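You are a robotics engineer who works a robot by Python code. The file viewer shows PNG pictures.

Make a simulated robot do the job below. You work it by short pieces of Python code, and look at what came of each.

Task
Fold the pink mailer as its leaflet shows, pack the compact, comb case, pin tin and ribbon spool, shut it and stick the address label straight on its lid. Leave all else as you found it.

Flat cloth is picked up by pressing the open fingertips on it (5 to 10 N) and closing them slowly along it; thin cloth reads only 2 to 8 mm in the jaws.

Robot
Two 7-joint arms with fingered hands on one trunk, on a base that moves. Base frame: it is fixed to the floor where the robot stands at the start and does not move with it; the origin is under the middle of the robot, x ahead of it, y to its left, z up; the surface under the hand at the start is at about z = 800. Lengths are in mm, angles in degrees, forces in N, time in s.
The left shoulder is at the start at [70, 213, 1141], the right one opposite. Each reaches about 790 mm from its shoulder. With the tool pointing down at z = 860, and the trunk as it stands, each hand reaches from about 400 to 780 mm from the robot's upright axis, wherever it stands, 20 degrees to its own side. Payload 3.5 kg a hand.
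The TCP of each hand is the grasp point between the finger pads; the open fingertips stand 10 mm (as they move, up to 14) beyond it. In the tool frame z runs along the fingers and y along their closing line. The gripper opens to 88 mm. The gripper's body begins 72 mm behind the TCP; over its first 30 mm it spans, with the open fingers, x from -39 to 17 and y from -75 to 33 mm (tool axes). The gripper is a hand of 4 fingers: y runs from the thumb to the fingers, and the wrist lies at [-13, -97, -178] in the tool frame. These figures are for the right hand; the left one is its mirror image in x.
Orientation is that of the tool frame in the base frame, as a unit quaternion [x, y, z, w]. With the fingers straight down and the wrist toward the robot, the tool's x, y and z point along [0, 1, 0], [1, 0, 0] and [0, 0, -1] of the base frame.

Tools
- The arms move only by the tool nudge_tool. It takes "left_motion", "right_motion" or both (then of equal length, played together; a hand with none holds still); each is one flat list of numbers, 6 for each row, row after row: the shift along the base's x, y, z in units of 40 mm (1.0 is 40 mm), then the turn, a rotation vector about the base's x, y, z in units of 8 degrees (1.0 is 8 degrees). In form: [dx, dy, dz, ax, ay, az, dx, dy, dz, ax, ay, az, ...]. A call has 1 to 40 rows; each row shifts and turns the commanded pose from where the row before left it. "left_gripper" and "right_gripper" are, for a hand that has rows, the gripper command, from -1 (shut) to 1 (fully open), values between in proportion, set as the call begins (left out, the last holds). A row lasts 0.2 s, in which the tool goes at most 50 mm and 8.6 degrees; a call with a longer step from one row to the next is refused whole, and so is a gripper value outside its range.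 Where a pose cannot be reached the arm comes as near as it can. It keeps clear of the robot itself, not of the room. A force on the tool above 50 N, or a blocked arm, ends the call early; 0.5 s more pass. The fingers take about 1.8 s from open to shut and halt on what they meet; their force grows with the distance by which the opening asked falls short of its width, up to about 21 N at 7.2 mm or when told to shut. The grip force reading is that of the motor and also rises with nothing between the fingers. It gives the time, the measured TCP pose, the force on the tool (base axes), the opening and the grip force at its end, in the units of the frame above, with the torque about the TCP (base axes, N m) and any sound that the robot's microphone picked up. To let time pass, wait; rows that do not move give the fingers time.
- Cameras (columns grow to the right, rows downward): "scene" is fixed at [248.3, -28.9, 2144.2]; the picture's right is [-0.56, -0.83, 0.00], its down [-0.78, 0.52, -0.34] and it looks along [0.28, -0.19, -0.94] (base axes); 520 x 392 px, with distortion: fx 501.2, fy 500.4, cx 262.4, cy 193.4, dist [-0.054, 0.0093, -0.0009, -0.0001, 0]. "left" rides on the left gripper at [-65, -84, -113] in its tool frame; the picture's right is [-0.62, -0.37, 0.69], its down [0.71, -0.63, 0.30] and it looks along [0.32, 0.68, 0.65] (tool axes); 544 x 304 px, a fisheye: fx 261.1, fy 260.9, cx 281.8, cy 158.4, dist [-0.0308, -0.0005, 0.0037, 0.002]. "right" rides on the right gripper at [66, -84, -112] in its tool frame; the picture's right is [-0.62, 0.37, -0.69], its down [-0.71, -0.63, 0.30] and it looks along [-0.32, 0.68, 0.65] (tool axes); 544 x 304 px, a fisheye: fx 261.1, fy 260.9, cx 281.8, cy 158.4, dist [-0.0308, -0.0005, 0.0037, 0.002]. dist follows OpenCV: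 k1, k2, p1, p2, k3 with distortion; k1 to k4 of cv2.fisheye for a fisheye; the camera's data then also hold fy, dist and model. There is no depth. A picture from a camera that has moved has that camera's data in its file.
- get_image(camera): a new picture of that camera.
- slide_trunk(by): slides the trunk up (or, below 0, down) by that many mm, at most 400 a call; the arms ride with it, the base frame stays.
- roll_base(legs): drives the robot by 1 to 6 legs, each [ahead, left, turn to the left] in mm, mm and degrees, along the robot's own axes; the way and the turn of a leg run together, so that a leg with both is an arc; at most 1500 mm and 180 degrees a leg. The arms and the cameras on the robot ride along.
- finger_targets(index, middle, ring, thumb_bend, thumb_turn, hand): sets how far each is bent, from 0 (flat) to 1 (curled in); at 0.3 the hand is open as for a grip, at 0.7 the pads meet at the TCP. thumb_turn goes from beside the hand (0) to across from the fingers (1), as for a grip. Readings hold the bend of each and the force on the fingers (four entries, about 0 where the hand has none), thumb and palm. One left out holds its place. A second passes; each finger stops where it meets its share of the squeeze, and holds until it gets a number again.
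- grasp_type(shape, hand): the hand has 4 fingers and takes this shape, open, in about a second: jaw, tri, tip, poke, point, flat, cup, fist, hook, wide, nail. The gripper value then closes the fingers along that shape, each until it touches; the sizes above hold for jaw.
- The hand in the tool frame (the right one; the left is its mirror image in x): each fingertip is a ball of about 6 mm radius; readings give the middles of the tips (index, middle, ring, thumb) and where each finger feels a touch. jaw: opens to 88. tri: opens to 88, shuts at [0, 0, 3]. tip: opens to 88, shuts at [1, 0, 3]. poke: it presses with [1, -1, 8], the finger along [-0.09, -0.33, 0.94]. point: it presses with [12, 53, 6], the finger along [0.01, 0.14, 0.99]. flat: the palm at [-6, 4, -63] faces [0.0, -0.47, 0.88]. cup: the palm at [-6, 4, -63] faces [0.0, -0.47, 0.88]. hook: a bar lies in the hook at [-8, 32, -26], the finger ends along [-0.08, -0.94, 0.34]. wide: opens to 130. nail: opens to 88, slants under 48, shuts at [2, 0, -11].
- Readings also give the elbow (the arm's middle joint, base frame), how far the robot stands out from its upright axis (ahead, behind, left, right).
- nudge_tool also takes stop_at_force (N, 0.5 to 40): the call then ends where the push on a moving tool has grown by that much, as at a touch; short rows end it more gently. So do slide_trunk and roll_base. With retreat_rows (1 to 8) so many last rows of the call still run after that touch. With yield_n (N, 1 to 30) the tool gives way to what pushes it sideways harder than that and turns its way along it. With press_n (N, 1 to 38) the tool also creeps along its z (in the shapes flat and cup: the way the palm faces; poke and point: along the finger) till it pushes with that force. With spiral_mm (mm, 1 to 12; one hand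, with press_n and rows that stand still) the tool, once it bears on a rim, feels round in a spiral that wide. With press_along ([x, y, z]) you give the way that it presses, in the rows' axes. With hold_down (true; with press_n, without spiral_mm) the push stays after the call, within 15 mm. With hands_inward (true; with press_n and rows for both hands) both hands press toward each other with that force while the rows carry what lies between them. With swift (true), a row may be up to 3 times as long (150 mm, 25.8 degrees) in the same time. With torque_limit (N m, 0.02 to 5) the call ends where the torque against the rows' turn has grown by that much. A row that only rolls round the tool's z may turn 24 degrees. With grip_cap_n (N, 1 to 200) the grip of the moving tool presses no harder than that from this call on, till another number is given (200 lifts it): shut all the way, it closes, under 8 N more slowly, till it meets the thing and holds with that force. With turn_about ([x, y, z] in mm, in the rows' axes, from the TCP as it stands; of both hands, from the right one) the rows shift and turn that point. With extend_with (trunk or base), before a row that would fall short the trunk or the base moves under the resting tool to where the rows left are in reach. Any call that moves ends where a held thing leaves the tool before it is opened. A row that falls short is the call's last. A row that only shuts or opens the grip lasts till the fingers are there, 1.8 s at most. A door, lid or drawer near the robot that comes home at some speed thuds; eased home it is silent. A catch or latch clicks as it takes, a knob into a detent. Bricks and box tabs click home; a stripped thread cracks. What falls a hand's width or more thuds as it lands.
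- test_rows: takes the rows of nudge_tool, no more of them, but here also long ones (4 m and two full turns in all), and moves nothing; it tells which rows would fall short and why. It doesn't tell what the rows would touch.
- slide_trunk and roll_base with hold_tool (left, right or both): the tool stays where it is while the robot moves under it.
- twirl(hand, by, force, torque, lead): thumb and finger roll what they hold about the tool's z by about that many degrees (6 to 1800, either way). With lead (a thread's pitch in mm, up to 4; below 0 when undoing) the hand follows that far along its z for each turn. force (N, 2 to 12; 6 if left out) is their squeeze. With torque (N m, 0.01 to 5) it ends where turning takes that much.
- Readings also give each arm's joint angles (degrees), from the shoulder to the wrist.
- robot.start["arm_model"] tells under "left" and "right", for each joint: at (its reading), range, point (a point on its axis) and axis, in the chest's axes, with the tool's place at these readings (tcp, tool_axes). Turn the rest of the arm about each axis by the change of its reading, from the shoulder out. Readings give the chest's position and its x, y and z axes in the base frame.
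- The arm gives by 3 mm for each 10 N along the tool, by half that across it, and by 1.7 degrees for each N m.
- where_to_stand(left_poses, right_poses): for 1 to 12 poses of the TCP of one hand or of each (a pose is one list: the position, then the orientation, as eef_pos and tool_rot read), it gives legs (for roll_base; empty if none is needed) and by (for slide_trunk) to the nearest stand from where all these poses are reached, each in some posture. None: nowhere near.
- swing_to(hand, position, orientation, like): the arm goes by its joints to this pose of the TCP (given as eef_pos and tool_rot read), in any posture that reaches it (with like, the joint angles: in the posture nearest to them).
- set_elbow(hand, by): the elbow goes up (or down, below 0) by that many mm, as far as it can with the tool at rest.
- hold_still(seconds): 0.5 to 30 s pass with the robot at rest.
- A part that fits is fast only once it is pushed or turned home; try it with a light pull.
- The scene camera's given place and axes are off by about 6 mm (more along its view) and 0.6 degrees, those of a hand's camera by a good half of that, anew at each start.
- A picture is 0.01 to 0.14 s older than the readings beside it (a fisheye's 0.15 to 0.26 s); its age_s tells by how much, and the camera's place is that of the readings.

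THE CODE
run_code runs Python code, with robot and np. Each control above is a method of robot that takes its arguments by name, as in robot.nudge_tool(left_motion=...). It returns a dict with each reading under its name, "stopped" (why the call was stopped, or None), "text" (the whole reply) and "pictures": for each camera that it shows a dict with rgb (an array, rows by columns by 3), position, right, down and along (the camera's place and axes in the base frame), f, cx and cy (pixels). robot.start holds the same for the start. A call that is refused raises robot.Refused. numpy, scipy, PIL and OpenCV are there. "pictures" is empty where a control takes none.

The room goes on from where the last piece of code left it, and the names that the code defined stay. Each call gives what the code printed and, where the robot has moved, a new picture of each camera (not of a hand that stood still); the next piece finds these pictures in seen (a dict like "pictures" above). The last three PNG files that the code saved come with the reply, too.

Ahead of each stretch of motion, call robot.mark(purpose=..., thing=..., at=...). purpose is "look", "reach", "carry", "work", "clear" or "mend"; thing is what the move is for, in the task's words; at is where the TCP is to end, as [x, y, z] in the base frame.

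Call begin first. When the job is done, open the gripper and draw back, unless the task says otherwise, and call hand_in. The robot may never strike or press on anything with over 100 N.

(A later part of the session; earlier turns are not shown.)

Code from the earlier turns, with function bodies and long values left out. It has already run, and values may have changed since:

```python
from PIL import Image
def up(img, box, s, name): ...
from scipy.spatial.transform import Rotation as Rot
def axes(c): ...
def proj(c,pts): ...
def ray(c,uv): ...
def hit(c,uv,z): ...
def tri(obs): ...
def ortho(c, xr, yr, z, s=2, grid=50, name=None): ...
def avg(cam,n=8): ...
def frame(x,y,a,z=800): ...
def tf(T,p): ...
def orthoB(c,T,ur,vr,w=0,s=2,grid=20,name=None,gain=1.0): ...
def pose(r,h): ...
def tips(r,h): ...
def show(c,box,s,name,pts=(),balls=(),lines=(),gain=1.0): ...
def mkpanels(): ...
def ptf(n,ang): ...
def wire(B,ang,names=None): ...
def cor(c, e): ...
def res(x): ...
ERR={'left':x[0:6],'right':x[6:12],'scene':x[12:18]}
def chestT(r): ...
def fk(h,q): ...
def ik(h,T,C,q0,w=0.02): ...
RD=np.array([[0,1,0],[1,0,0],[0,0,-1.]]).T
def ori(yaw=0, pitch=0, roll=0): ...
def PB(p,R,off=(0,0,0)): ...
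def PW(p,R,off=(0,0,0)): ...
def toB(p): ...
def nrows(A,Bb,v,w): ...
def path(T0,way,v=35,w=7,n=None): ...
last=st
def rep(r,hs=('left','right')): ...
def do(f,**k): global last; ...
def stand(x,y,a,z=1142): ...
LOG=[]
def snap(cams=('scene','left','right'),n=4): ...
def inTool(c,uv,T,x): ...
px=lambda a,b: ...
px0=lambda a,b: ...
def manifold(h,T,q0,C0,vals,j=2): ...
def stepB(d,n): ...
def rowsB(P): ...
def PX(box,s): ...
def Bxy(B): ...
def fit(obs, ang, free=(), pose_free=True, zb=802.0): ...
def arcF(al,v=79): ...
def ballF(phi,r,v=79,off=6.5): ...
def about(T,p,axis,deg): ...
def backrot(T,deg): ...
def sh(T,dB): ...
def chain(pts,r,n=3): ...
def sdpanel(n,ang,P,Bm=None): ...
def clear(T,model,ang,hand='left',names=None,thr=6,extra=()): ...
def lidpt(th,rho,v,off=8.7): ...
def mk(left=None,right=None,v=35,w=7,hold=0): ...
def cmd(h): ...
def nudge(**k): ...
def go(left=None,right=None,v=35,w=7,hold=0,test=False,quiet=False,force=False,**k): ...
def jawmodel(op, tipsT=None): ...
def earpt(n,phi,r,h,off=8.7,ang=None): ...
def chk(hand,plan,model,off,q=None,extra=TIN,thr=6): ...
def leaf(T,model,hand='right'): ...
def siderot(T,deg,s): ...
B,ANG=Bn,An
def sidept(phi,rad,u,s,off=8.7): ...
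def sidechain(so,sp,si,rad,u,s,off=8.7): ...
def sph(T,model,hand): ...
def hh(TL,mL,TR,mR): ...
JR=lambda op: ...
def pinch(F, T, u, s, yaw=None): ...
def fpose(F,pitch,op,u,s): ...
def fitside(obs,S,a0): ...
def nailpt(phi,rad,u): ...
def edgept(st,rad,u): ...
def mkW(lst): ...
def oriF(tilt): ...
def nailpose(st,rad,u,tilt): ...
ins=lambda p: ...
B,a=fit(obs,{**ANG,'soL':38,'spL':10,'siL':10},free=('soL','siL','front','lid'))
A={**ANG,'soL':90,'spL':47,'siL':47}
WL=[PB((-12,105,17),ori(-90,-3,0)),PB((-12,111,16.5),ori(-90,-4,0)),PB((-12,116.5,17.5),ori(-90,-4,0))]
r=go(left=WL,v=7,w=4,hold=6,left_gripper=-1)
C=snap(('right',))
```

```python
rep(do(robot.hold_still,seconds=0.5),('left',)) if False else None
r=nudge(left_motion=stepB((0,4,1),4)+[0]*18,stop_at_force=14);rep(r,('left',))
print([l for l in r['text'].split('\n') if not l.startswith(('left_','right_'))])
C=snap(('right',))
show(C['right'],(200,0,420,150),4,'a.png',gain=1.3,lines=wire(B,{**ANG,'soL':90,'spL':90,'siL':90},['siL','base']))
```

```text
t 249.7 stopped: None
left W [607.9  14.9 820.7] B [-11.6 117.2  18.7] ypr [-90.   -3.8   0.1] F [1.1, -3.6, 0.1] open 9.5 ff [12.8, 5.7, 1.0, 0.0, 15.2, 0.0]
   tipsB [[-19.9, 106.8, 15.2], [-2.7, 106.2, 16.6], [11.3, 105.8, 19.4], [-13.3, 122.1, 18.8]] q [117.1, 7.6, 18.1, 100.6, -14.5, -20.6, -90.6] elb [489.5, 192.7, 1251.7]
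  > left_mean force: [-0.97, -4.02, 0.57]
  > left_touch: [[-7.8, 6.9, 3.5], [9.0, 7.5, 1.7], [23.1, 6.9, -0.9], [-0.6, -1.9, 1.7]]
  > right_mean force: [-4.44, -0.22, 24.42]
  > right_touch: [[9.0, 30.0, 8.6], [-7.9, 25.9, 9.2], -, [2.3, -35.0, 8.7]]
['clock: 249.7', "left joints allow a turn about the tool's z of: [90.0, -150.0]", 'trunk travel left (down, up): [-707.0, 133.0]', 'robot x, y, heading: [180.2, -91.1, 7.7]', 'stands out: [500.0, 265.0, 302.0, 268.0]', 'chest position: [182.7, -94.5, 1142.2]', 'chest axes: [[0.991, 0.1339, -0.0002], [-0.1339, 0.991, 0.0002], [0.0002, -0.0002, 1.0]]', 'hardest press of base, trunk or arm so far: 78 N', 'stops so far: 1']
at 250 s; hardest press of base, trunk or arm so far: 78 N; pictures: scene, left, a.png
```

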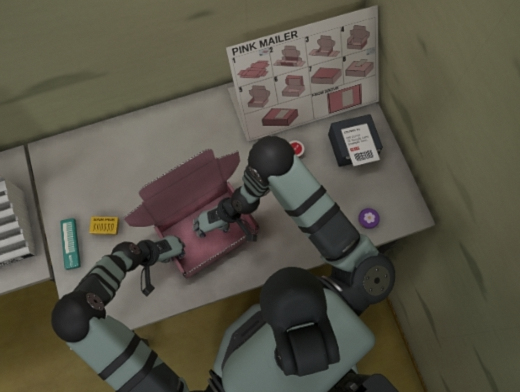

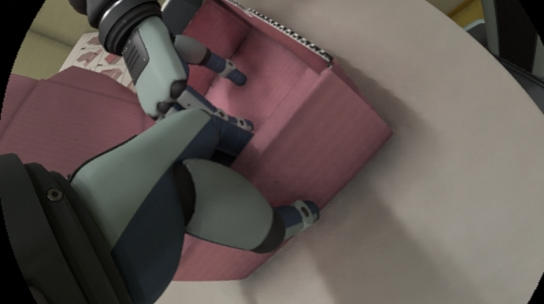

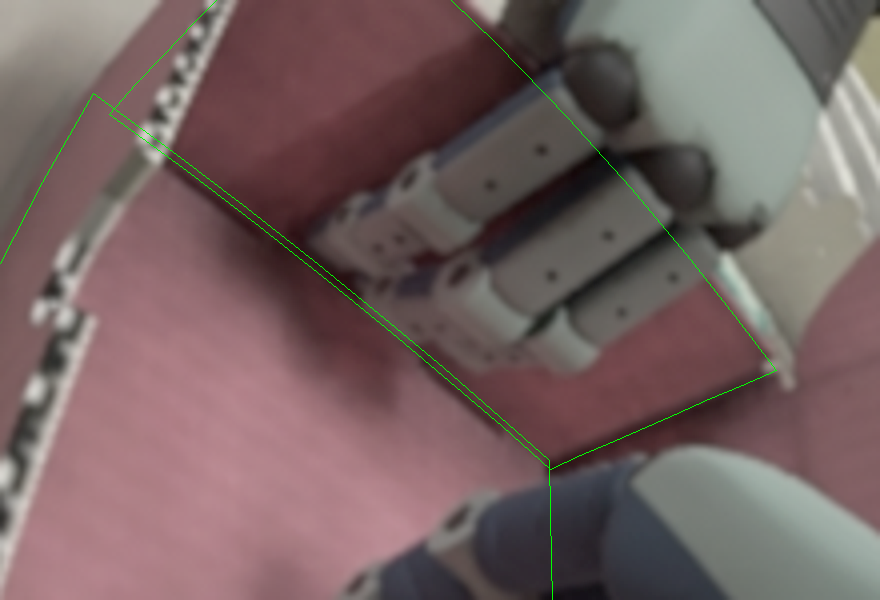

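```python
print([ (k_,last[k_]) for k_ in last if k_ not in('pictures','text') and not k_.startswith(('left_','right_'))])
print([k_ for k_ in last if k_.startswith('left_')])
C=snap(('left','right'),8)
show(C['left'],(170,0,340,130),6,'b.png',gain=1.5)
show(C['right'],(230,25,350,130),8,'a.png',gain=1.5)
```

```text
[('stopped', None), ('clock', 249.7), ('trunk travel left (down, up)', [-707.0, 133.0]), ('robot x, y, heading', [180.2, -91.1, 7.7]), ('stands out', [500.0, 265.0, 302.0, 268.0]), ('chest position', [182.7, -94.5, 1142.2]), ('chest axes', [[0.991, 0.1339, -0.0002], [-0.1339, 0.991, 0.0002], [0.0002, -0.0002, 1.0]]), ('arm_model', {'left': {'at': [129.84, -16.03, 66.99, 60.95, 70.14, -13.59, -11.12], 'range': [[-66.0, 170.0], [-23.0, 147.0], [-147.0, 147.0], [2.0, 144.0], [-84.0, 84.0], [-115.0, 115.0], [-172.0, 172.0]], 'point': [[66.9, 147.3, 0.1], [66.9, 214.8, 0.0], [132.1, 190.4, 54.7], [285.9, 108.0, 169.0], [393.9, -87.7, 168.3], [449.7, -84.5, 122.5], [483.0, -84.6, 78.7]], 'axis': [[0.0, -1.0, 0.0016], [-0.6427, 0.0013, 0.7661], [-0.7363, 0.2752, -0.6181], [0.6742, 0.3747, -0.6364], [0.6163, 0.1893, 0.7644], [0.1537, -0.9809, 0.1191], [-0.606, 0.0016, 0.7955]], 'slides': [False, False, False, False, False, False, False], 'tcp': [547.5, -97.5, -54.8], 'tool_axes': [[-0.0002, 1.0, -0.0022], [1.0, 0.0002, 0.0052], [0.0052, -0.0022, -1.0]]}, 'right': {'at': [165.24, 2.82, -57.64, 129.85, -41.26, -10.78, -36.1], 'range': [[-66.0, 170.0], [-23.0, 147.0], [-147.0, 147.0], [2.0, 144.0], [-84.0, 84.0], [-115.0, 115.0], [-172.0, 172.0]], 'point': [[66.9, -143.5, 0.6], [66.9, -211.0, 0.7], [89.2, -215.2, 86.3], [155.9, -249.5, 280.9], [221.5, -403.0, 132.3], [273.2, -411.1, 82.4], [306.5, -411.2, 38.6]], 'axis': [[0.0, -1.0, 0.0016], [0.9677, -0.0004, -0.2522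], [0.2519, -0.0476, 0.9666], [0.824, 0.5343, -0.1884], [-0.5186, 0.5773, -0.6307], [-0.469, -0.8088, -0.3548], [0.6053, -0.0018, -0.796]], 'slides': [False, False, False, False, False, False, False], 'tcp': [370.9, -398.9, -95.0], 'tool_axes': [[0.0, 1.0, -0.0022], [1.0, 0.0, 0.0044], [0.0044, -0.0022, -1.0]]}}), ("left joints allow a turn about the tool's z of", [90.0, -150.0]), ("right joints allow a turn about the tool's z of", [50.0, -130.0]), ('left hand out of reach, approached as far as the arm can', "row 3 (row 3: the arm would meet the robot's body; short by 10.0 mm and 2.0 degrees)"), ('the right upper arm leant on something, up to 78 N', ''), ('hardest press of base, trunk or arm so far', '78 N'), ('stops so far', 1), ('stopped in row 10 (right hand)', "the arm was blocked (upper arm on the robot's body); the commanded pose is now the measured one"), ('the right upper arm leant on something, up to 51 N', ''), ('stopped in row 4 (right hand)', 'the held thing left the tool; the commanded pose is now the measured one')]
['left_eef_pos', 'left_tool_rot', 'left_ft_force', 'left_moment', 'left_gripper_width', 'left_grip_force', 'left_shape', 'left_bend', 'left_finger forces', 'left_fingertips', 'left_joint angles', 'left_elbow', 'left_mean force', 'left_touch', 'left_still pressing with']
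at 250 s; hardest press of base, trunk or arm so far: 78 N; pictures: b.png, a.png
```

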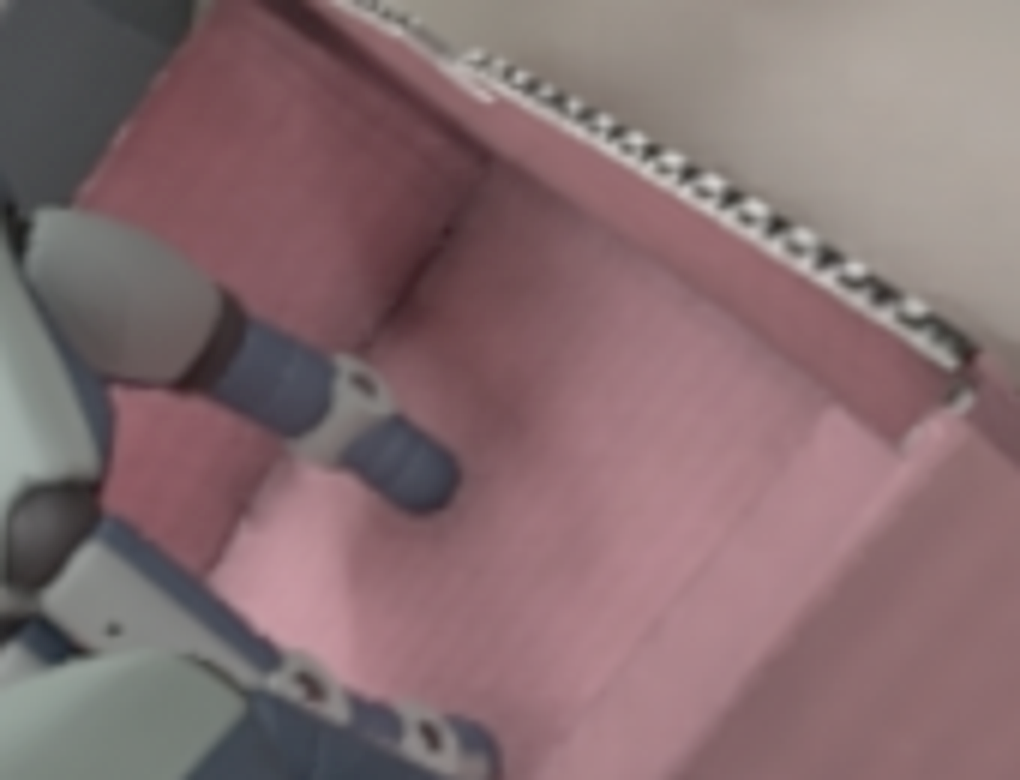

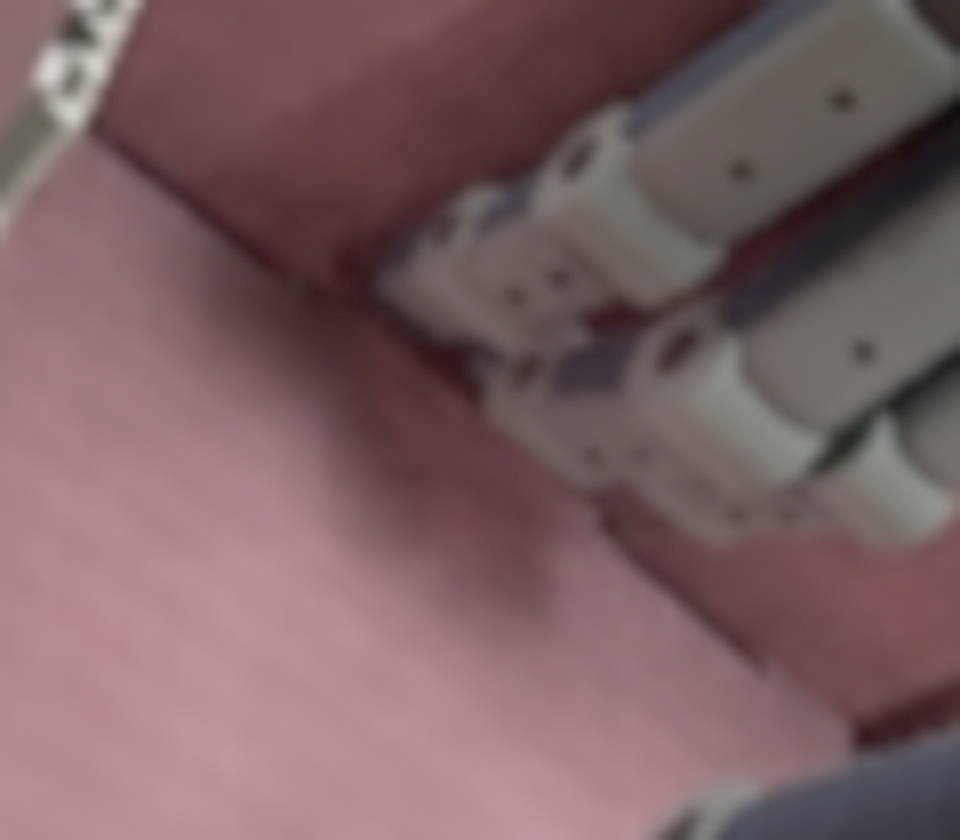

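```python
c0=C['right'];z0=pose(last,'left')[2,3]
r=nudge(left_motion=stepB((0,0,-6),4)+[0]*12,stop_at_force=14);rep(r,('left',))
print(z0,[l for l in r['text'].split('\n') if not l.startswith(('left_','right_'))][:3])
C=snap(('right',),8)
a0=show(c0,(330,40,420,130),6,None,gain=1.5);a1=show(C['right'],(330,40,420,130),6,None,gain=1.5)
b0=show(c0,(235,25,325,115),6,None,gain=1.5);b1=show(C['right'],(235,25,325,115),6,None,gain=1.5)
Image.fromarray(np.vstack([np.hstack([a0,a1]),np.hstack([b0,b1])])).save('a.png')
```

```text
t 251.1 stopped: None
left W [606.8  13.5 819.5] B [-12.7 115.8  17.5] ypr [-90.1  -3.6   0.3] F [0.1, -4.6, 9.6] open 9.3 ff [13.6, 6.5, 0.7, 0.0, 16.7, 0.1]
   tipsB [[-21.0, 105.5, 14.0], [-2.0, 106.5, 14.3], [10.2, 105.1, 18.1], [-14.4, 120.7, 17.6]] q [116.8, 7.6, 18.1, 100.5, -14.7, -20.3, -90.8] elb [493.8, 193.7, 1248.4]
  > left_mean force: [0.98, -3.95, 9.25]
  > left_touch: [[-8.3, 7.1, 3.1], [10.3, 6.4, 2.0], [23.2, 6.5, -0.3], [-0.5, -3.3, 1.5]]
  > right_mean force: [-3.77, 0.15, 24.95]
  > right_touch: [[8.7, 30.1, 9.5], [-8.3, 26.4, 9.0], -, [3.5, -34.5, 9.6]]
820.7 ['clock: 251.1', "left joints allow a turn about the tool's z of: [90.0, -160.0]", 'trunk travel left (down, up): [-707.0, 133.0]']
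at 251 s; hardest press of base, trunk or arm so far: 78 N; pictures: scene, a.png
```

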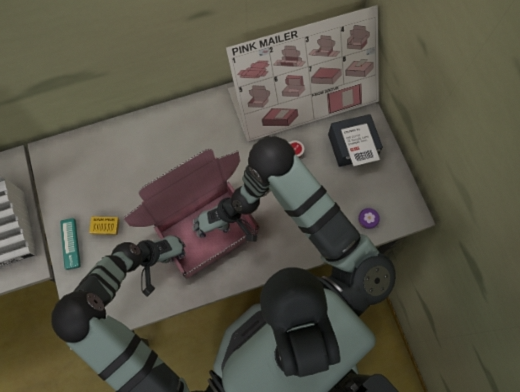

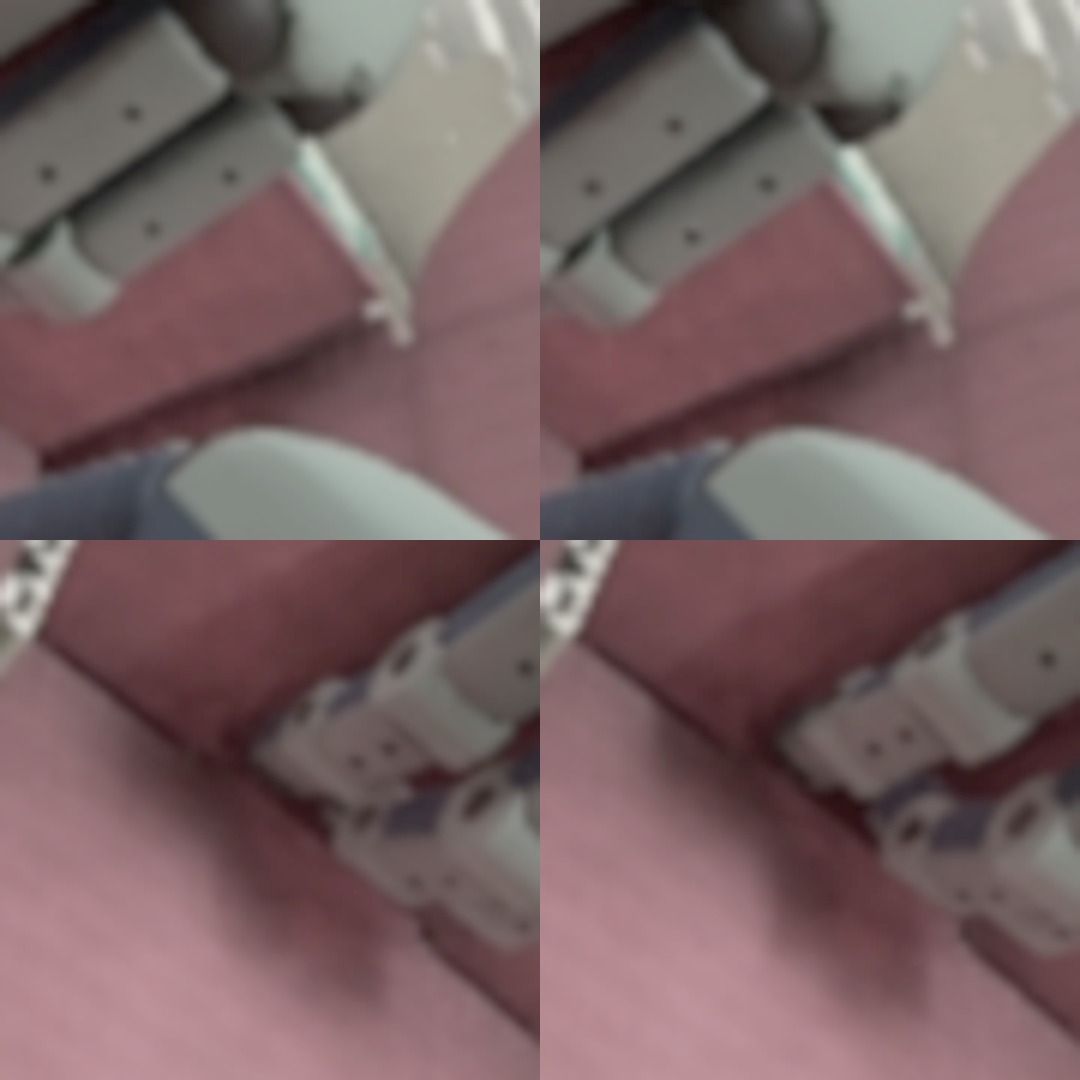

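```python
ANG.update(soL=90,spL=90,siL=90)
C=snap(('scene',),10);cs=C['scene']
show(cs,(50,205,130,280),12,'a.png')
a0=show(cs,(350,200,390,240),12,None);a1=show(cs,(278,130,318,170),12,None)
Image.fromarray(np.hstack([a0,a1])).save('b.png')
show(cs,(320,105,395,180),12,'c.png')
# which earlier hand pictures hold the items
for nm,p in[('tin',(790,125,815)),('comb',(805,228,815)),('compact',(410,-490,812)),('spool',(686,-437,820)),('label',(560,-590,865))]:
    o=[];st=set()
    for i,(kk,c,l) in enumerate(LOG):
        if kk=='scene' or (kk,l.get('clock')) in st: continue
        st.add((kk,l.get('clock')));u=proj(cor(c,ERR[kk]),np.array(p,float))
        if 15<u[0]<530 and 15<u[1]<290 and not ((kk=='left' and u[0]<300 and u[1]>110 and u[1]<260) or (kk=='right' and u[0]>250 and u[1]>110 and u[1]<260)): o.append((round(np.linalg.norm(c['position']-p)),i,kk,u.round().tolist()))
    print(nm,sorted(o)[:6])
```

```text
tin [(112, 48, 'left', [272.0, 263.0]), (150, 51, 'left', [391.0, 274.0]), (181, 60, 'left', [389.0, 285.0]), (182, 57, 'left', [387.0, 286.0]), (226, 69, 'left', [277.0, 260.0]), (308, 73, 'left', [196.0, 272.0])]
comb [(433, 26, 'left', [149.0, 283.0]), (443, 21, 'left', [156.0, 278.0]), (449, 164, 'left', [159.0, 278.0]), (469, 19, 'left', [155.0, 265.0]), (479, 28, 'left', [147.0, 261.0]), (481, 24, 'left', [156.0, 261.0])]
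compact [(690, 66, 'left', [323.0, 21.0]), (765, 170, 'left', [339.0, 32.0])]
spool [(198, 91, 'right', [371.0, 278.0]), (200, 86, 'right', [378.0, 266.0]), (208, 87, 'right', [329.0, 279.0]), (274, 90, 'right', [241.0, 260.0]), (376, 2, 'right', [190.0, 192.0]), (558, 178, 'left', [171.0, 55.0])]
label [(702, 173, 'left', [263.0, 41.0]), (764, 66, 'left', [267.0, 52.0]), (774, 63, 'left', [277.0, 41.0]), (795, 54, 'left', [286.0, 17.0]), (843, 170, 'left', [288.0, 57.0])]
at 251 s; hardest press of base, trunk or arm so far: 78 N; pictures: a.png, b.png, c.png
```

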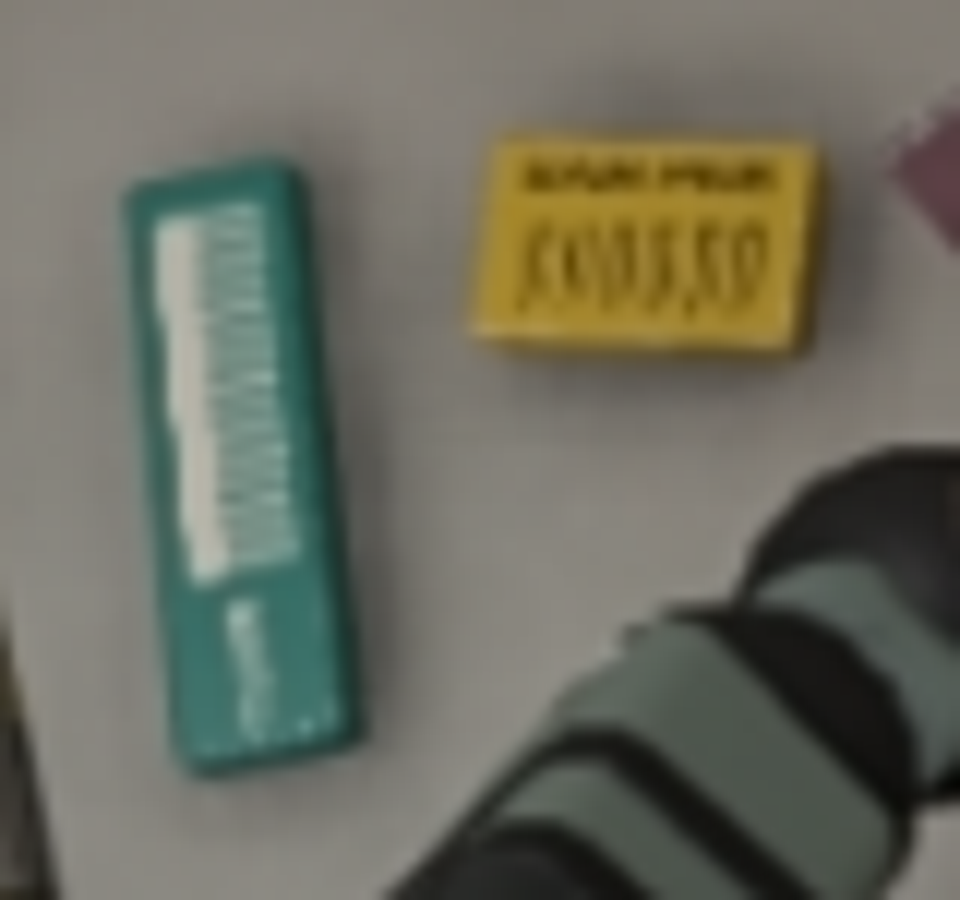

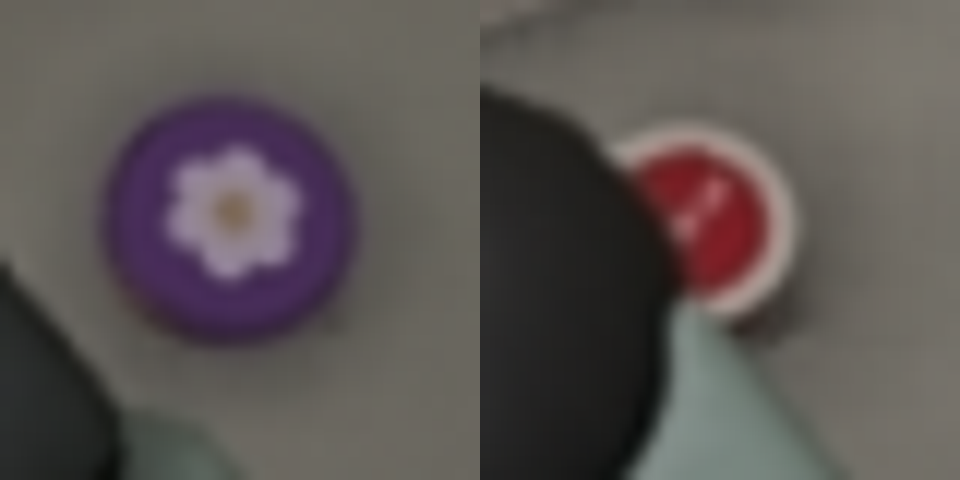

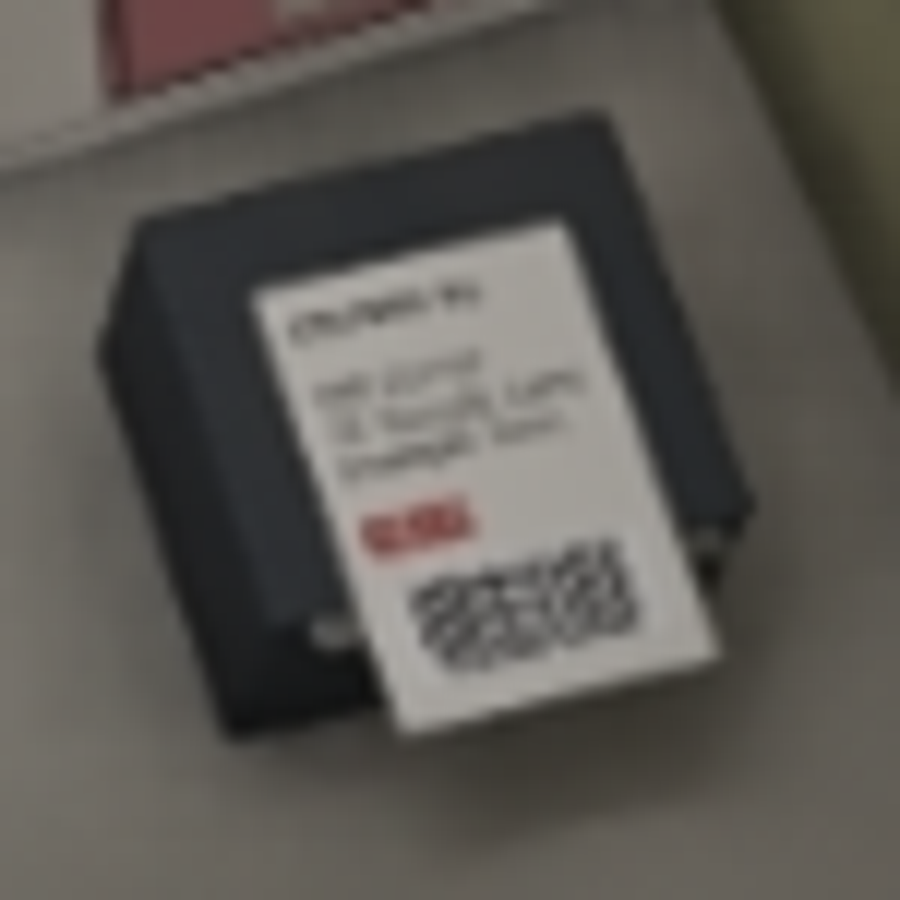

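```python
P=PX((50,205,130,280),12)
def rect(pts,z):
    Q=np.array([hit(cs,P(*p),z) for p in pts]);c=Q.mean(0);e1=(Q[1]-Q[0]+Q[2]-Q[3])/2;e2=(Q[3]-Q[0]+Q[2]-Q[1])/2
    print(c.round(1),np.linalg.norm(e1).round(1),np.degrees(np.arctan2(e1[1],e1[0])).round(1),np.linalg.norm(e2).round(1),np.degrees(np.arctan2(e2[1],e2[0])).round(1));return Q
QT=rect([(497,133),(820,141),(795,345),(470,337)],819)
QC=rect([(120,182),(287,152),(350,738),(182,770)],815)
Pb=PX((350,200,390,240),12);print('compact',hit(cs,Pb(233,213),815).round(1),np.linalg.norm(hit(cs,Pb(103,220),808)-hit(cs,Pb(357,220),808)))
Pb=PX((278,130,318,170),12);print('spool',hit(cs,Pb(693-480,220),828).round(1))
ims=[]
for i,pp in[(48,QT),(69,QT),(164,QC),(178,None)]:
    c=cor(LOG[i][1],ERR['left'])
    if pp is None: continue
    u=proj(c,pp.mean(0));x0=int(np.clip(u[0]-70,0,404));y0=int(np.clip(u[1]-45,0,214))
    ims.append(show(c,(x0,y0,x0+140,y0+90),4,None,lines=[np.r_[pp,pp[:1]],np.c_[np.r_[pp,pp[:1]][:,:2],[800.6]*5]],gain=1.3))
idx=[i for i,x in enumerate(LOG) if x[0]=='left' and abs(x[2]['clock']-220.1)<0.3][0];c=cor(LOG[idx][1],ERR['left'])
ims.append(show(c,(195,214,335,304),4,None,lines=[np.r_[QC,QC[:1]],np.c_[np.r_[QC,QC[:1]][:,:2],[800.6]*5]],gain=1.3))
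Image.fromarray(np.vstack([np.hstack(ims[:2]),np.hstack(ims[2:4])])).save('a.png')
idx=[i for i,x in enumerate(LOG) if x[0]=='left' and abs(x[2]['clock']-243.2)<0.3][0];c=cor(LOG[idx][1],ERR['left'])
cp=hit(cs,PX((350,200,390,240),12)(233,213),815);circ=lambda c0,r_,z:[(c0[0]+r_*np.cos(t),c0[1]+r_*np.sin(t),z) for t in np.linspace(0,6.283,25)]
show(c,(305,0,355,30),16,'b.png',lines=[circ(cp,28,815),circ(cp,28,800.6)],gain=1.3)
```

```text
[793.6 128.5 819. ] 75.1 -124.9 48.5 145.0
[801.8 232.  815. ] 38.5 -112.5 140.3 159.2
compact [ 406.8 -492.4  815. ] 59.04342104012645
spool [ 687.  -438.5  828. ]
at 251 s; hardest press of base, trunk or arm so far: 78 N; pictures: a.png, b.png
```

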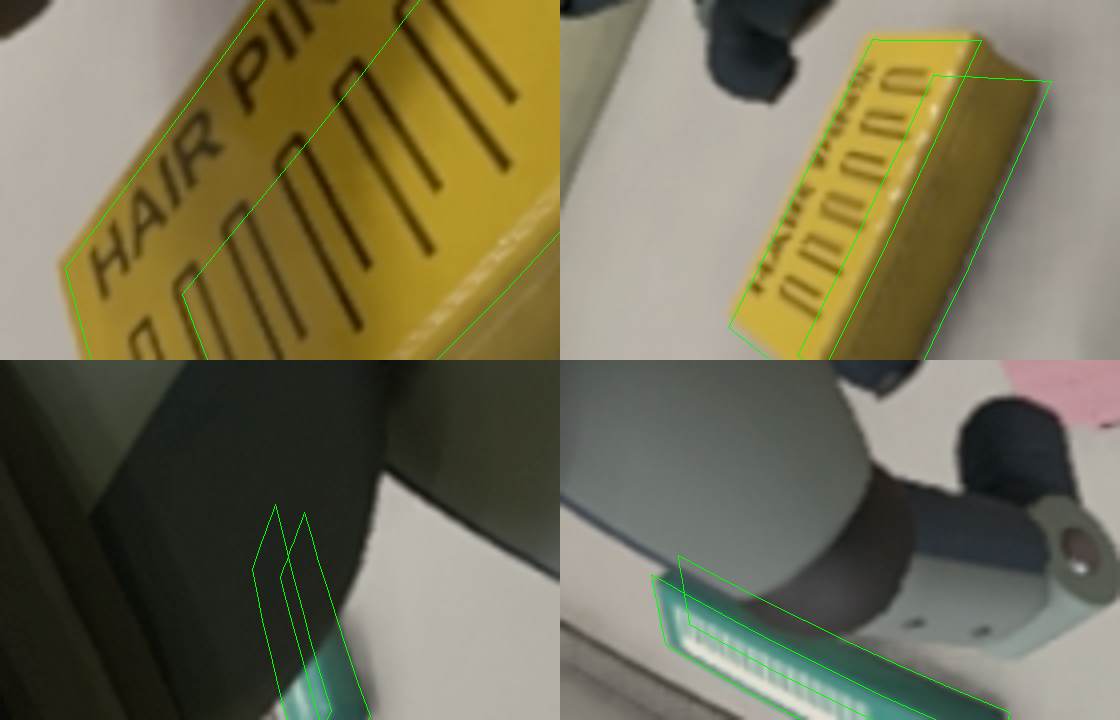

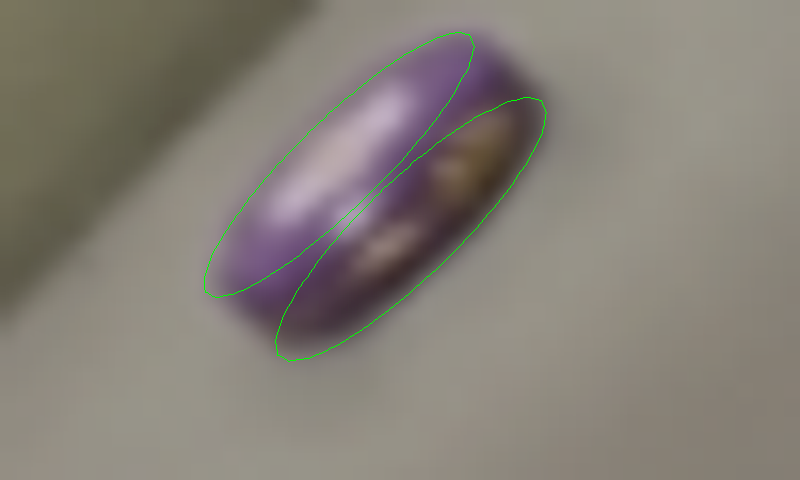

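```python
CH=chestT(last)
def oriW(yaw=0,pitch=0,roll=0): return Rot.from_euler('ZYX',[yaw,-pitch,roll],degrees=True).as_matrix()@RD
def tryp(h,p,o,q=None,op=60,lab=''):
    T=PW(p,oriW(*o));q=np.array(last[h+'_joint angles']) if q is None else q
    q,e,pp=ik(h,T,CH,q);print(lab,h,np.round(p),o,q.round(),round(e,1),'elb',pp[3].round(),clear(T,jawmodel(op),ANG,h,thr=5));return q
for y in(-50,-30,-10,10): tryp('right',(407,-492,812),(y,0,0),op=80,lab='compact')
for y in(0,15,30): tryp('right',tf(B,[27,-56,12]),(y,0,0),op=68,lab='place')
for y in(0,20,40): tryp('right',(687,-438,820),(y,0,0),op=75,lab='spool')
for y in(0,15): tryp('right',tf(B,[28,3,20]),(y,0,0),op=60,lab='place')
for o in[(68.5,0,0),(68.5,0,-8),(68.5,0,-14),(68.5,5,-10)]: tryp('left',(795,235,812),o,q=np.array([100,10,20,50,30,0,60.]),op=60,lab='comb')
for o in[(0,0,0),(0,-6,0),(0,-6,-10),(-8,-6,-10)]: tryp('left',tf(B,[-35,10,12]),o,op=46,lab='place')
tryp('left',(793.6,128.5,813),(-35,0,0),op=70,lab='tin')
for y in(-90,-82): tryp('left',tf(B,[24,59,13]),(y,0,0),op=56,lab='place')
```

```text
compact right [ 407 -492  812] (-50, 0, 0) [101.  49. -49. 141. -81.  58. -51.] 37.4 elb [ 484. -506. 1161.] ['index/table:2', 'middle/table:2', 'thumb/table:3']
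compact right [ 407 -492  812] (-30, 0, 0) [123.  64. -64. 141. -81.  38. -85.] 21.9 elb [ 407. -557. 1190.] ['index/table:2', 'middle/table:2', 'thumb/table:3']
compact right [ 407 -492  812] (-10, 0, 0) [128.  63. -73. 141. -81.  24. -99.] 0.3 elb [ 404. -556. 1206.] ['index/table:2', 'middle/table:2', 'thumb/table:3']
compact right [ 407 -492  812] (10, 0, 0) [ 123.   59.  -73.  134.  -81.   10. -104.] 0.0 elb [ 425. -544. 1207.] ['index/table:2', 'middle/table:2', 'thumb/table:3']
place right [ 647. -158.  814.] (0, 0, 0) [125. -18.  12. 122.  20.  30.  34.] 0.0 elb [ 506. -168. 1281.] ['index/base:2i', 'index/back:1i', 'index/table:4', 'middle/base:2i', 'middle/back:1i', 'middle/table:4', 'ring/back:2i', 'thumb/base:2i']
place right [ 647. -158.  814.] (15, 0, 0) [124.  -9.   9. 123.   6.  35.   6.] 0.0 elb [ 523. -212. 1285.] ['index/base:2i', 'index/back:4i', 'index/table:4', 'middle/base:2i', 'middle/back:0i', 'middle/table:4', 'ring/back:-3i', 'thumb/base:2i']
place right [ 647. -158.  814.] (30, 0, 0) [123.  -3.   3. 121. -12.  33. -22.] 0.0 elb [ 533. -245. 1282.] ['index/base:2i', 'index/table:4', 'middle/base:2i', 'middle/back:2i', 'middle/table:4', 'ring/back:-5i', 'thumb/base:2i']
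spool right [ 687 -438  820] (0, 0, 0) [126.  27. -26. 111. -23.  22. -29.] 0.0 elb [ 515. -410. 1276.] []
spool right [ 687 -438  820] (20, 0, 0) [125.  32. -29. 104. -36.   9. -50.] 0.0 elb [ 510. -432. 1263.] []
spool right [ 687 -438  820] (40, 0, 0) [122.  35. -29.  94. -45.  -7. -64.] 0.0 elb [ 510. -446. 1246.] []
place right [648. -99. 822.] (0, 0, 0) [125. -20.  23. 115.  30.  22.  39.] 0.0 elb [ 497. -153. 1280.] []
place right [648. -99. 822.] (15, 0, 0) [126. -16.  17. 118.  15.  29.  17.] 0.0 elb [ 504. -172. 1286.] ['middle/back:4i', 'ring/back:1i']
comb left [795 235 812] (68.5, 0, 0) [ 96. -10.   3.  45.  43. -29.  42.] 0.0 elb [ 515.  115. 1143.] ['index/table:2', 'middle/table:2', 'thumb/table:3']
comb left [795 235 812] (68.5, 0, -8) [101.  -4.  12.  57.  42. -13.  46.] 0.0 elb [ 514.  140. 1171.] ['index/table:3', 'middle/table:1', 'ring/table:2', 'thumb/table:3']
comb left [795 235 812] (68.5, 0, -14) [103.  -0.  15.  65.  40.  -4.  50.] 0.0 elb [ 511.  156. 1184.] ['index/table:4', 'middle/table:0', 'ring/table:-0', 'thumb/table:3']
comb left [795 235 812] (68.5, 5, -10) [101.  -5.  13.  60.  45.  -6.  49.] 0.0 elb [ 514.  134. 1170.] ['middle/table:4', 'ring/table:5', 'thumb/table:-0']
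place left [585. -92. 814.] (0, 0, 0) [114. -20.  48. 111.  53.  27.  30.] 0.0 elb [ 487.   41. 1236.] ['index/base:2i', 'index/table:4', 'middle/base:2i', 'middle/table:4', 'thumb/base:2i', 'thumb/front:2i']
place left [585. -92. 814.] (0, -6, 0) [118. -20.  45. 109.  45.  18.  26.] 0.0 elb [ 481.   41. 1251.] ['index/base:-1i', 'index/table:1', 'middle/base:-1i', 'middle/table:1', 'ring/base:2i', 'ring/table:4', 'thumb/front:4i']
place left [585. -92. 814.] (0, -6, -10) [116. -12.  43. 113.  36.  26.  24.] 0.0 elb [ 492.   82. 1249.] ['index/base:-0i', 'index/table:2', 'middle/base:-3i', 'middle/table:-0', 'ring/base:-2i', 'ring/table:0', 'thumb/front:4i']
place left [585. -92. 814.] (-8, -6, -10) [115.  -8.  42. 114.  30.  26.  11.] 0.0 elb [ 495.  101. 1247.] ['index/base:-0i', 'index/table:2', 'middle/base:-3i', 'middle/table:-0', 'ring/base:-2i', 'ring/table:0', 'thumb/front:4i']
tin left [794. 128. 813.] (-35, 0, 0) [101.  16.  27.  64.  -1. -17. -58.] 0.0 elb [ 493.  234. 1174.] ['index/table:4', 'middle/table:4', 'thumb/table:4']
place left [643. -43. 815.] (-90, 0, 0) [109.   3.  24.  86. -15. -25. -85.] 0.0 elb [ 503.  167. 1216.] ['index/base:3i', 'middle/base:3i', 'thumb/base:4i', 'thumb/siL:3o']
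place left [643. -43. 815.] (-82, 0, 0) [110.   4.  25.  90. -13. -18. -80.] 0.0 elb [ 501.  172. 1222.] ['index/base:3i', 'middle/base:3i', 'thumb/base:4i', 'thumb/siL:3o']
at 251 s; hardest press of base, trunk or arm so far: 78 N; pictures: none, as the robot has not moved
```

```python
from scipy.spatial.transform import Slerp
def dense(T0,W,n=6):
    out=[];a=T0
    for b in W:
        sl=Slerp([0,1],Rot.from_matrix([a[:3,:3],b[:3,:3]]))
        for t in np.linspace(0,1,n+1)[1:]:
            T=np.eye(4);T[:3,:3]=sl(t).as_matrix();T[:3,3]=a[:3,3]*(1-t)+b[:3,3]*t;out.append(T)
        a=b
    return out
def pathchk(h,W,model,ang=None,thr=10,T0=None,n=5,names=None):
    q=np.array(last[h+'_joint angles']);CH=chestT(last)
    for i,T in enumerate(dense(pose(last,h) if T0 is None else T0,W,n)):
        q,e,pp=ik(h,T,CH,q);c=[x for x in clear(T,model,ANG if ang is None else ang,h,thr=thr,names=names)]
        if c or i%n==n-1 or e>1: print(h,i/n,T[:3,3].round(),q.round(),round(e,1),'elb',pp[3].round(),c)
COMB=np.array([798.,233.5,812]);CMP=np.array([407.,-492,812])
WL=[PW((607,14,850),oriW(-90,-2,0)),PW((608,22,905),oriW(-86,0,0)),PW((665,160,905),oriW(-45,0,-3)),PW((765,228,890),oriW(20,0,-6)),PW(COMB+[0,0,52],oriW(68.5,0,-6))]
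WR=[PW((612,-114,850),oriW(67,0,0)),PW((607,-125,905),oriW(63,0,0)),PW((530,-290,910),oriW(42,0,0)),PW((440,-440,895),oriW(22,0,0)),PW(CMP+[0,0,52],oriW(15,0,0))]
pathchk('left',WL,jawmodel(60),thr=12);pathchk('right',WR,jawmodel(46),thr=12)
go(left=WL,right=WR,v=30,w=8,test=True)
```

```text
left 0.0 [607.  14. 826.] [117.   8.  18. 100. -15. -22. -90.] 0.0 elb [ 486.  195. 1253.] ['index/base:12i', 'middle/base:12i', 'thumb/feL:11o', 'thumb/soL:10o', 'palm/spL:8o', 'palm/siL:7o']
left 0.2 [607.  14. 832.] [118.   8.  18. 100. -15. -22. -90.] 0.0 elb [ 484.  196. 1257.] ['palm/spL:12o', 'palm/siL:12o']
left 0.8 [607.  14. 850.] [120.   9.  19. 101. -15. -24. -89.] 0.0 elb [ 477.  202. 1268.] []
left 1.8 [608.  22. 905.] [129.  14.  19. 106. -15. -26. -85.] 0.0 elb [ 449.  221. 1304.] []
left 2.8 [665. 160. 905.] [131.  29.  11. 102.  -8. -17. -66.] 0.0 elb [ 413.  293. 1293.] []
left 3.8 [765. 228. 890.] [122.  21.  21.  88.  22.   4.  -9.] 0.0 elb [ 455.  257. 1266.] []
left 4.8 [798. 234. 864.] [104.   1.  28.  54.  57. -10.  30.] 0.0 elb [ 510.  158. 1190.] []
right 0.0 [ 612. -114.  820.] [122.  -2.  -1. 117. -34.  14. -61.] 0.0 elb [ 537. -250. 1276.] ['index/base:8i', 'index/table:10', 'middle/base:8i', 'middle/table:10', 'ring/base:11i', 'thumb/base:8i', 'thumb/table:11']
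right 0.8 [ 612. -114.  850.] [128.  -2.  -0. 120. -33.  12. -58.] 0.0 elb [ 521. -250. 1304.] []
right 1.8 [ 607. -125.  905.] [140.  -2.  -1. 127. -32.   9. -53.] 0.0 elb [ 483. -258. 1352.] []
right 2.4 [ 561. -224.  908.] [127. -20. -46. 141. -79.  14. -65.] 7.2 elb [ 503. -183. 1297.] []
right 2.6 [ 545. -257.  909.] [124. -13. -52. 141. -81.  11. -69.] 21.8 elb [ 519. -216. 1294.] []
right 2.8 [ 530. -290.  910.] [124.  -5. -56. 141. -81.   7. -73.] 32.2 elb [ 528. -261. 1295.] []
right 3.0 [ 512. -320.  907.] [123.   5. -60. 141. -81.   4. -79.] 39.7 elb [ 532. -310. 1292.] []
right 3.2 [ 494. -350.  904.] [123.  14. -65. 141. -81.   1. -85.] 42.4 elb [ 526. -359. 1288.] []
right 3.4 [ 476. -380.  901.] [125.  23. -70. 141. -81.  -2. -90.] 40.4 elb [ 512. -404. 1285.] []
right 3.6 [ 458. -410.  898.] [127.  31. -76. 141. -81.  -4. -95.] 33.9 elb [ 492. -442. 1284.] []
right 3.8 [ 440. -440.  895.] [130.  37. -82. 141. -81.  -5. -98.] 23.7 elb [ 469. -471. 1283.] []
right 4.0 [ 433. -450.  889.] [ 131.   40.  -83.  141.  -81.   -5. -100.] 18.2 elb [ 462. -483. 1278.] []
right 4.2 [ 427. -461.  883.] [ 131.   42.  -85.  141.  -81.   -4. -102.] 12.2 elb [ 454. -494. 1274.] []
right 4.4 [ 420. -471.  876.] [ 132.   45.  -86.  141.  -81.   -3. -103.] 5.8 elb [ 446. -503. 1269.] []
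right 4.8 [ 407. -492.  864.] [ 133.   50.  -88.  139.  -81.   -2. -104.] 0.0 elb [ 430. -521. 1259.] []
23 right hand would fall short: row 10, 11, 12, 13, 14, 15, 16, 17, 18, 19, 20, 21, 22, 23 (row 10: joint 4 at its end (1 is at the shoulder); short by 21.0 mm and 2.0 degrees; another posture of the arm reaches the last pose; with extend_with the robot looks for a place from which the rows are in reach)
left fingertips at the last pose, as now bent (base frame): [[809.0, 238.0, 862.0], [792.0, 245.0, 861.0], [780.0, 251.0, 863.0], [797.0, 226.0, 864.0]]
right fingertips at the last pose, as now bent (base frame): [[431.0, -477.0, 857.0], [434.0, -492.0, 857.0], [440.0, -505.0, 860.0], [374.0, -496.0, 858.0]]
at 251 s; hardest press of base, trunk or arm so far: 78 N; pictures: scene
```

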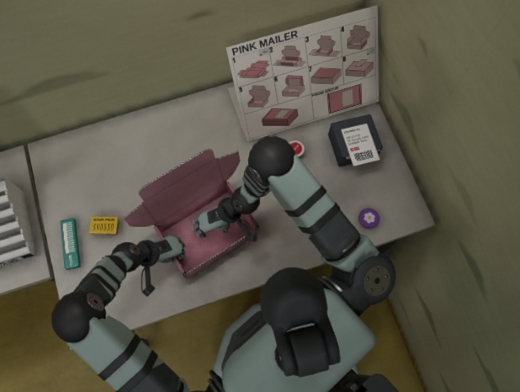

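```python
WR=[PW((612,-114,850),oriW(67,0,0)),PW((612,-128,903),oriW(64,0,0)),PW((600,-280,903),oriW(50,0,0)),PW((535,-440,880),oriW(36,0,0)),PW(CMP+[0,0,42],oriW(26,0,0))]
pathchk('right',WR,jawmodel(46),thr=8,n=3)
go(left=WL,right=WR,v=30,w=8,test=True)
go(right=WR+[PW(CMP,oriW(26,0,0))],v=30,w=8,test=True)
```

```text
right 0.6666666666666666 [ 612. -114.  850.] [128.  -2.  -0. 120. -33.  12. -58.] 0.0 elb [ 521. -250. 1304.] []
right 1.6666666666666667 [ 612. -128.  903.] [139.  -1.  -2. 125. -33.   7. -54.] 0.0 elb [ 487. -261. 1349.] []
right 2.6666666666666665 [ 600. -280.  903.] [144.  17. -25. 133. -37.   4. -71.] 0.0 elb [ 472. -367. 1354.] []
right 3.6666666666666665 [ 535. -440.  880.] [150.  36. -58. 130. -46.  -5. -88.] 0.0 elb [ 425. -470. 1331.] []
right 4.666666666666667 [ 407. -492.  854.] [ 154.   51.  -90.  134.  -60.   -9. -109.] 0.0 elb [ 379. -530. 1292.] []
23 every row is in reach
21 every row is in reach
at 251 s; hardest press of base, trunk or arm so far: 78 N; pictures: scene
```

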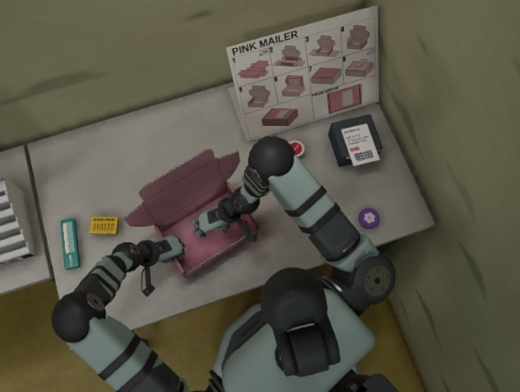

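```python
robot.mark(purpose='clear',thing='left side wall of the pink mailer',at=[607,14,826])
r=go(left=PW((607,13,827),oriW(-90,-3,0)),v=5,left_gripper=2*60/88-1,quiet=True)
c1=snap(('right',),4)['right'];show(c1,(200,0,420,150),4,'c.png',gain=1.4)
robot.mark(purpose='reach',thing='compact and comb case',at=WR[-1][:3,3].round().tolist())
r=go(left=WL,right=WR,v=30,w=8)
C=snap()
show(C['left'],(0,0,544,304),2,'b.png',lines=[np.r_[QC,QC[:1]]],gain=1.2)
show(C['right'],(0,0,544,304),2,'a.png',lines=[circ(CMP,29,816),circ(CMP,29,800.6)],gain=1.2)
```

```text
t 253.7 stopped: stopped in row 3 (right hand): the held thing left the tool; the commanded pose is now the measured one
left W [611.2  11.6 858.1] B [ -8.3 113.9  56.1] ypr [-89.2  -1.9   0.1] F [0.3, -0.2, -0.9] open 60.8 ff [0.0, 0.0, 0.0, 0.0, 0.0, 0.0]
   tipsB [[-12.7, 77.7, 50.3], [2.2, 78.5, 52.3], [14.8, 77.4, 54.7], [-8.2, 151.9, 54.6]] q [122.0, 10.7, 19.9, 103.7, -13.7, -22.5, -89.5] elb [476.0, 207.3, 1275.4]
right W [ 614.4 -114.   826.5] B [ -5.1 -11.7  24.5] ypr [67.4 -0.4  0.4] F [0.9, -0.7, 0.0] open 45.6 ff [0.0, 0.1, 0.0, 0.1, 0.0, 0.0]
   tipsB [[1.5, 17.3, 20.6], [13.7, 11.4, 20.3], [28.3, 6.6, 23.9], [-16.6, -38.2, 22.4]] q [124.2, -2.2, -0.2, 119.1, -32.9, 14.1, -60.5] elb [535.9, -250.1, 1287.2]
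at 254 s; hardest press of base, trunk or arm so far: 78 N; pictures: scene, right, left, c.png, b.png, a.png
```

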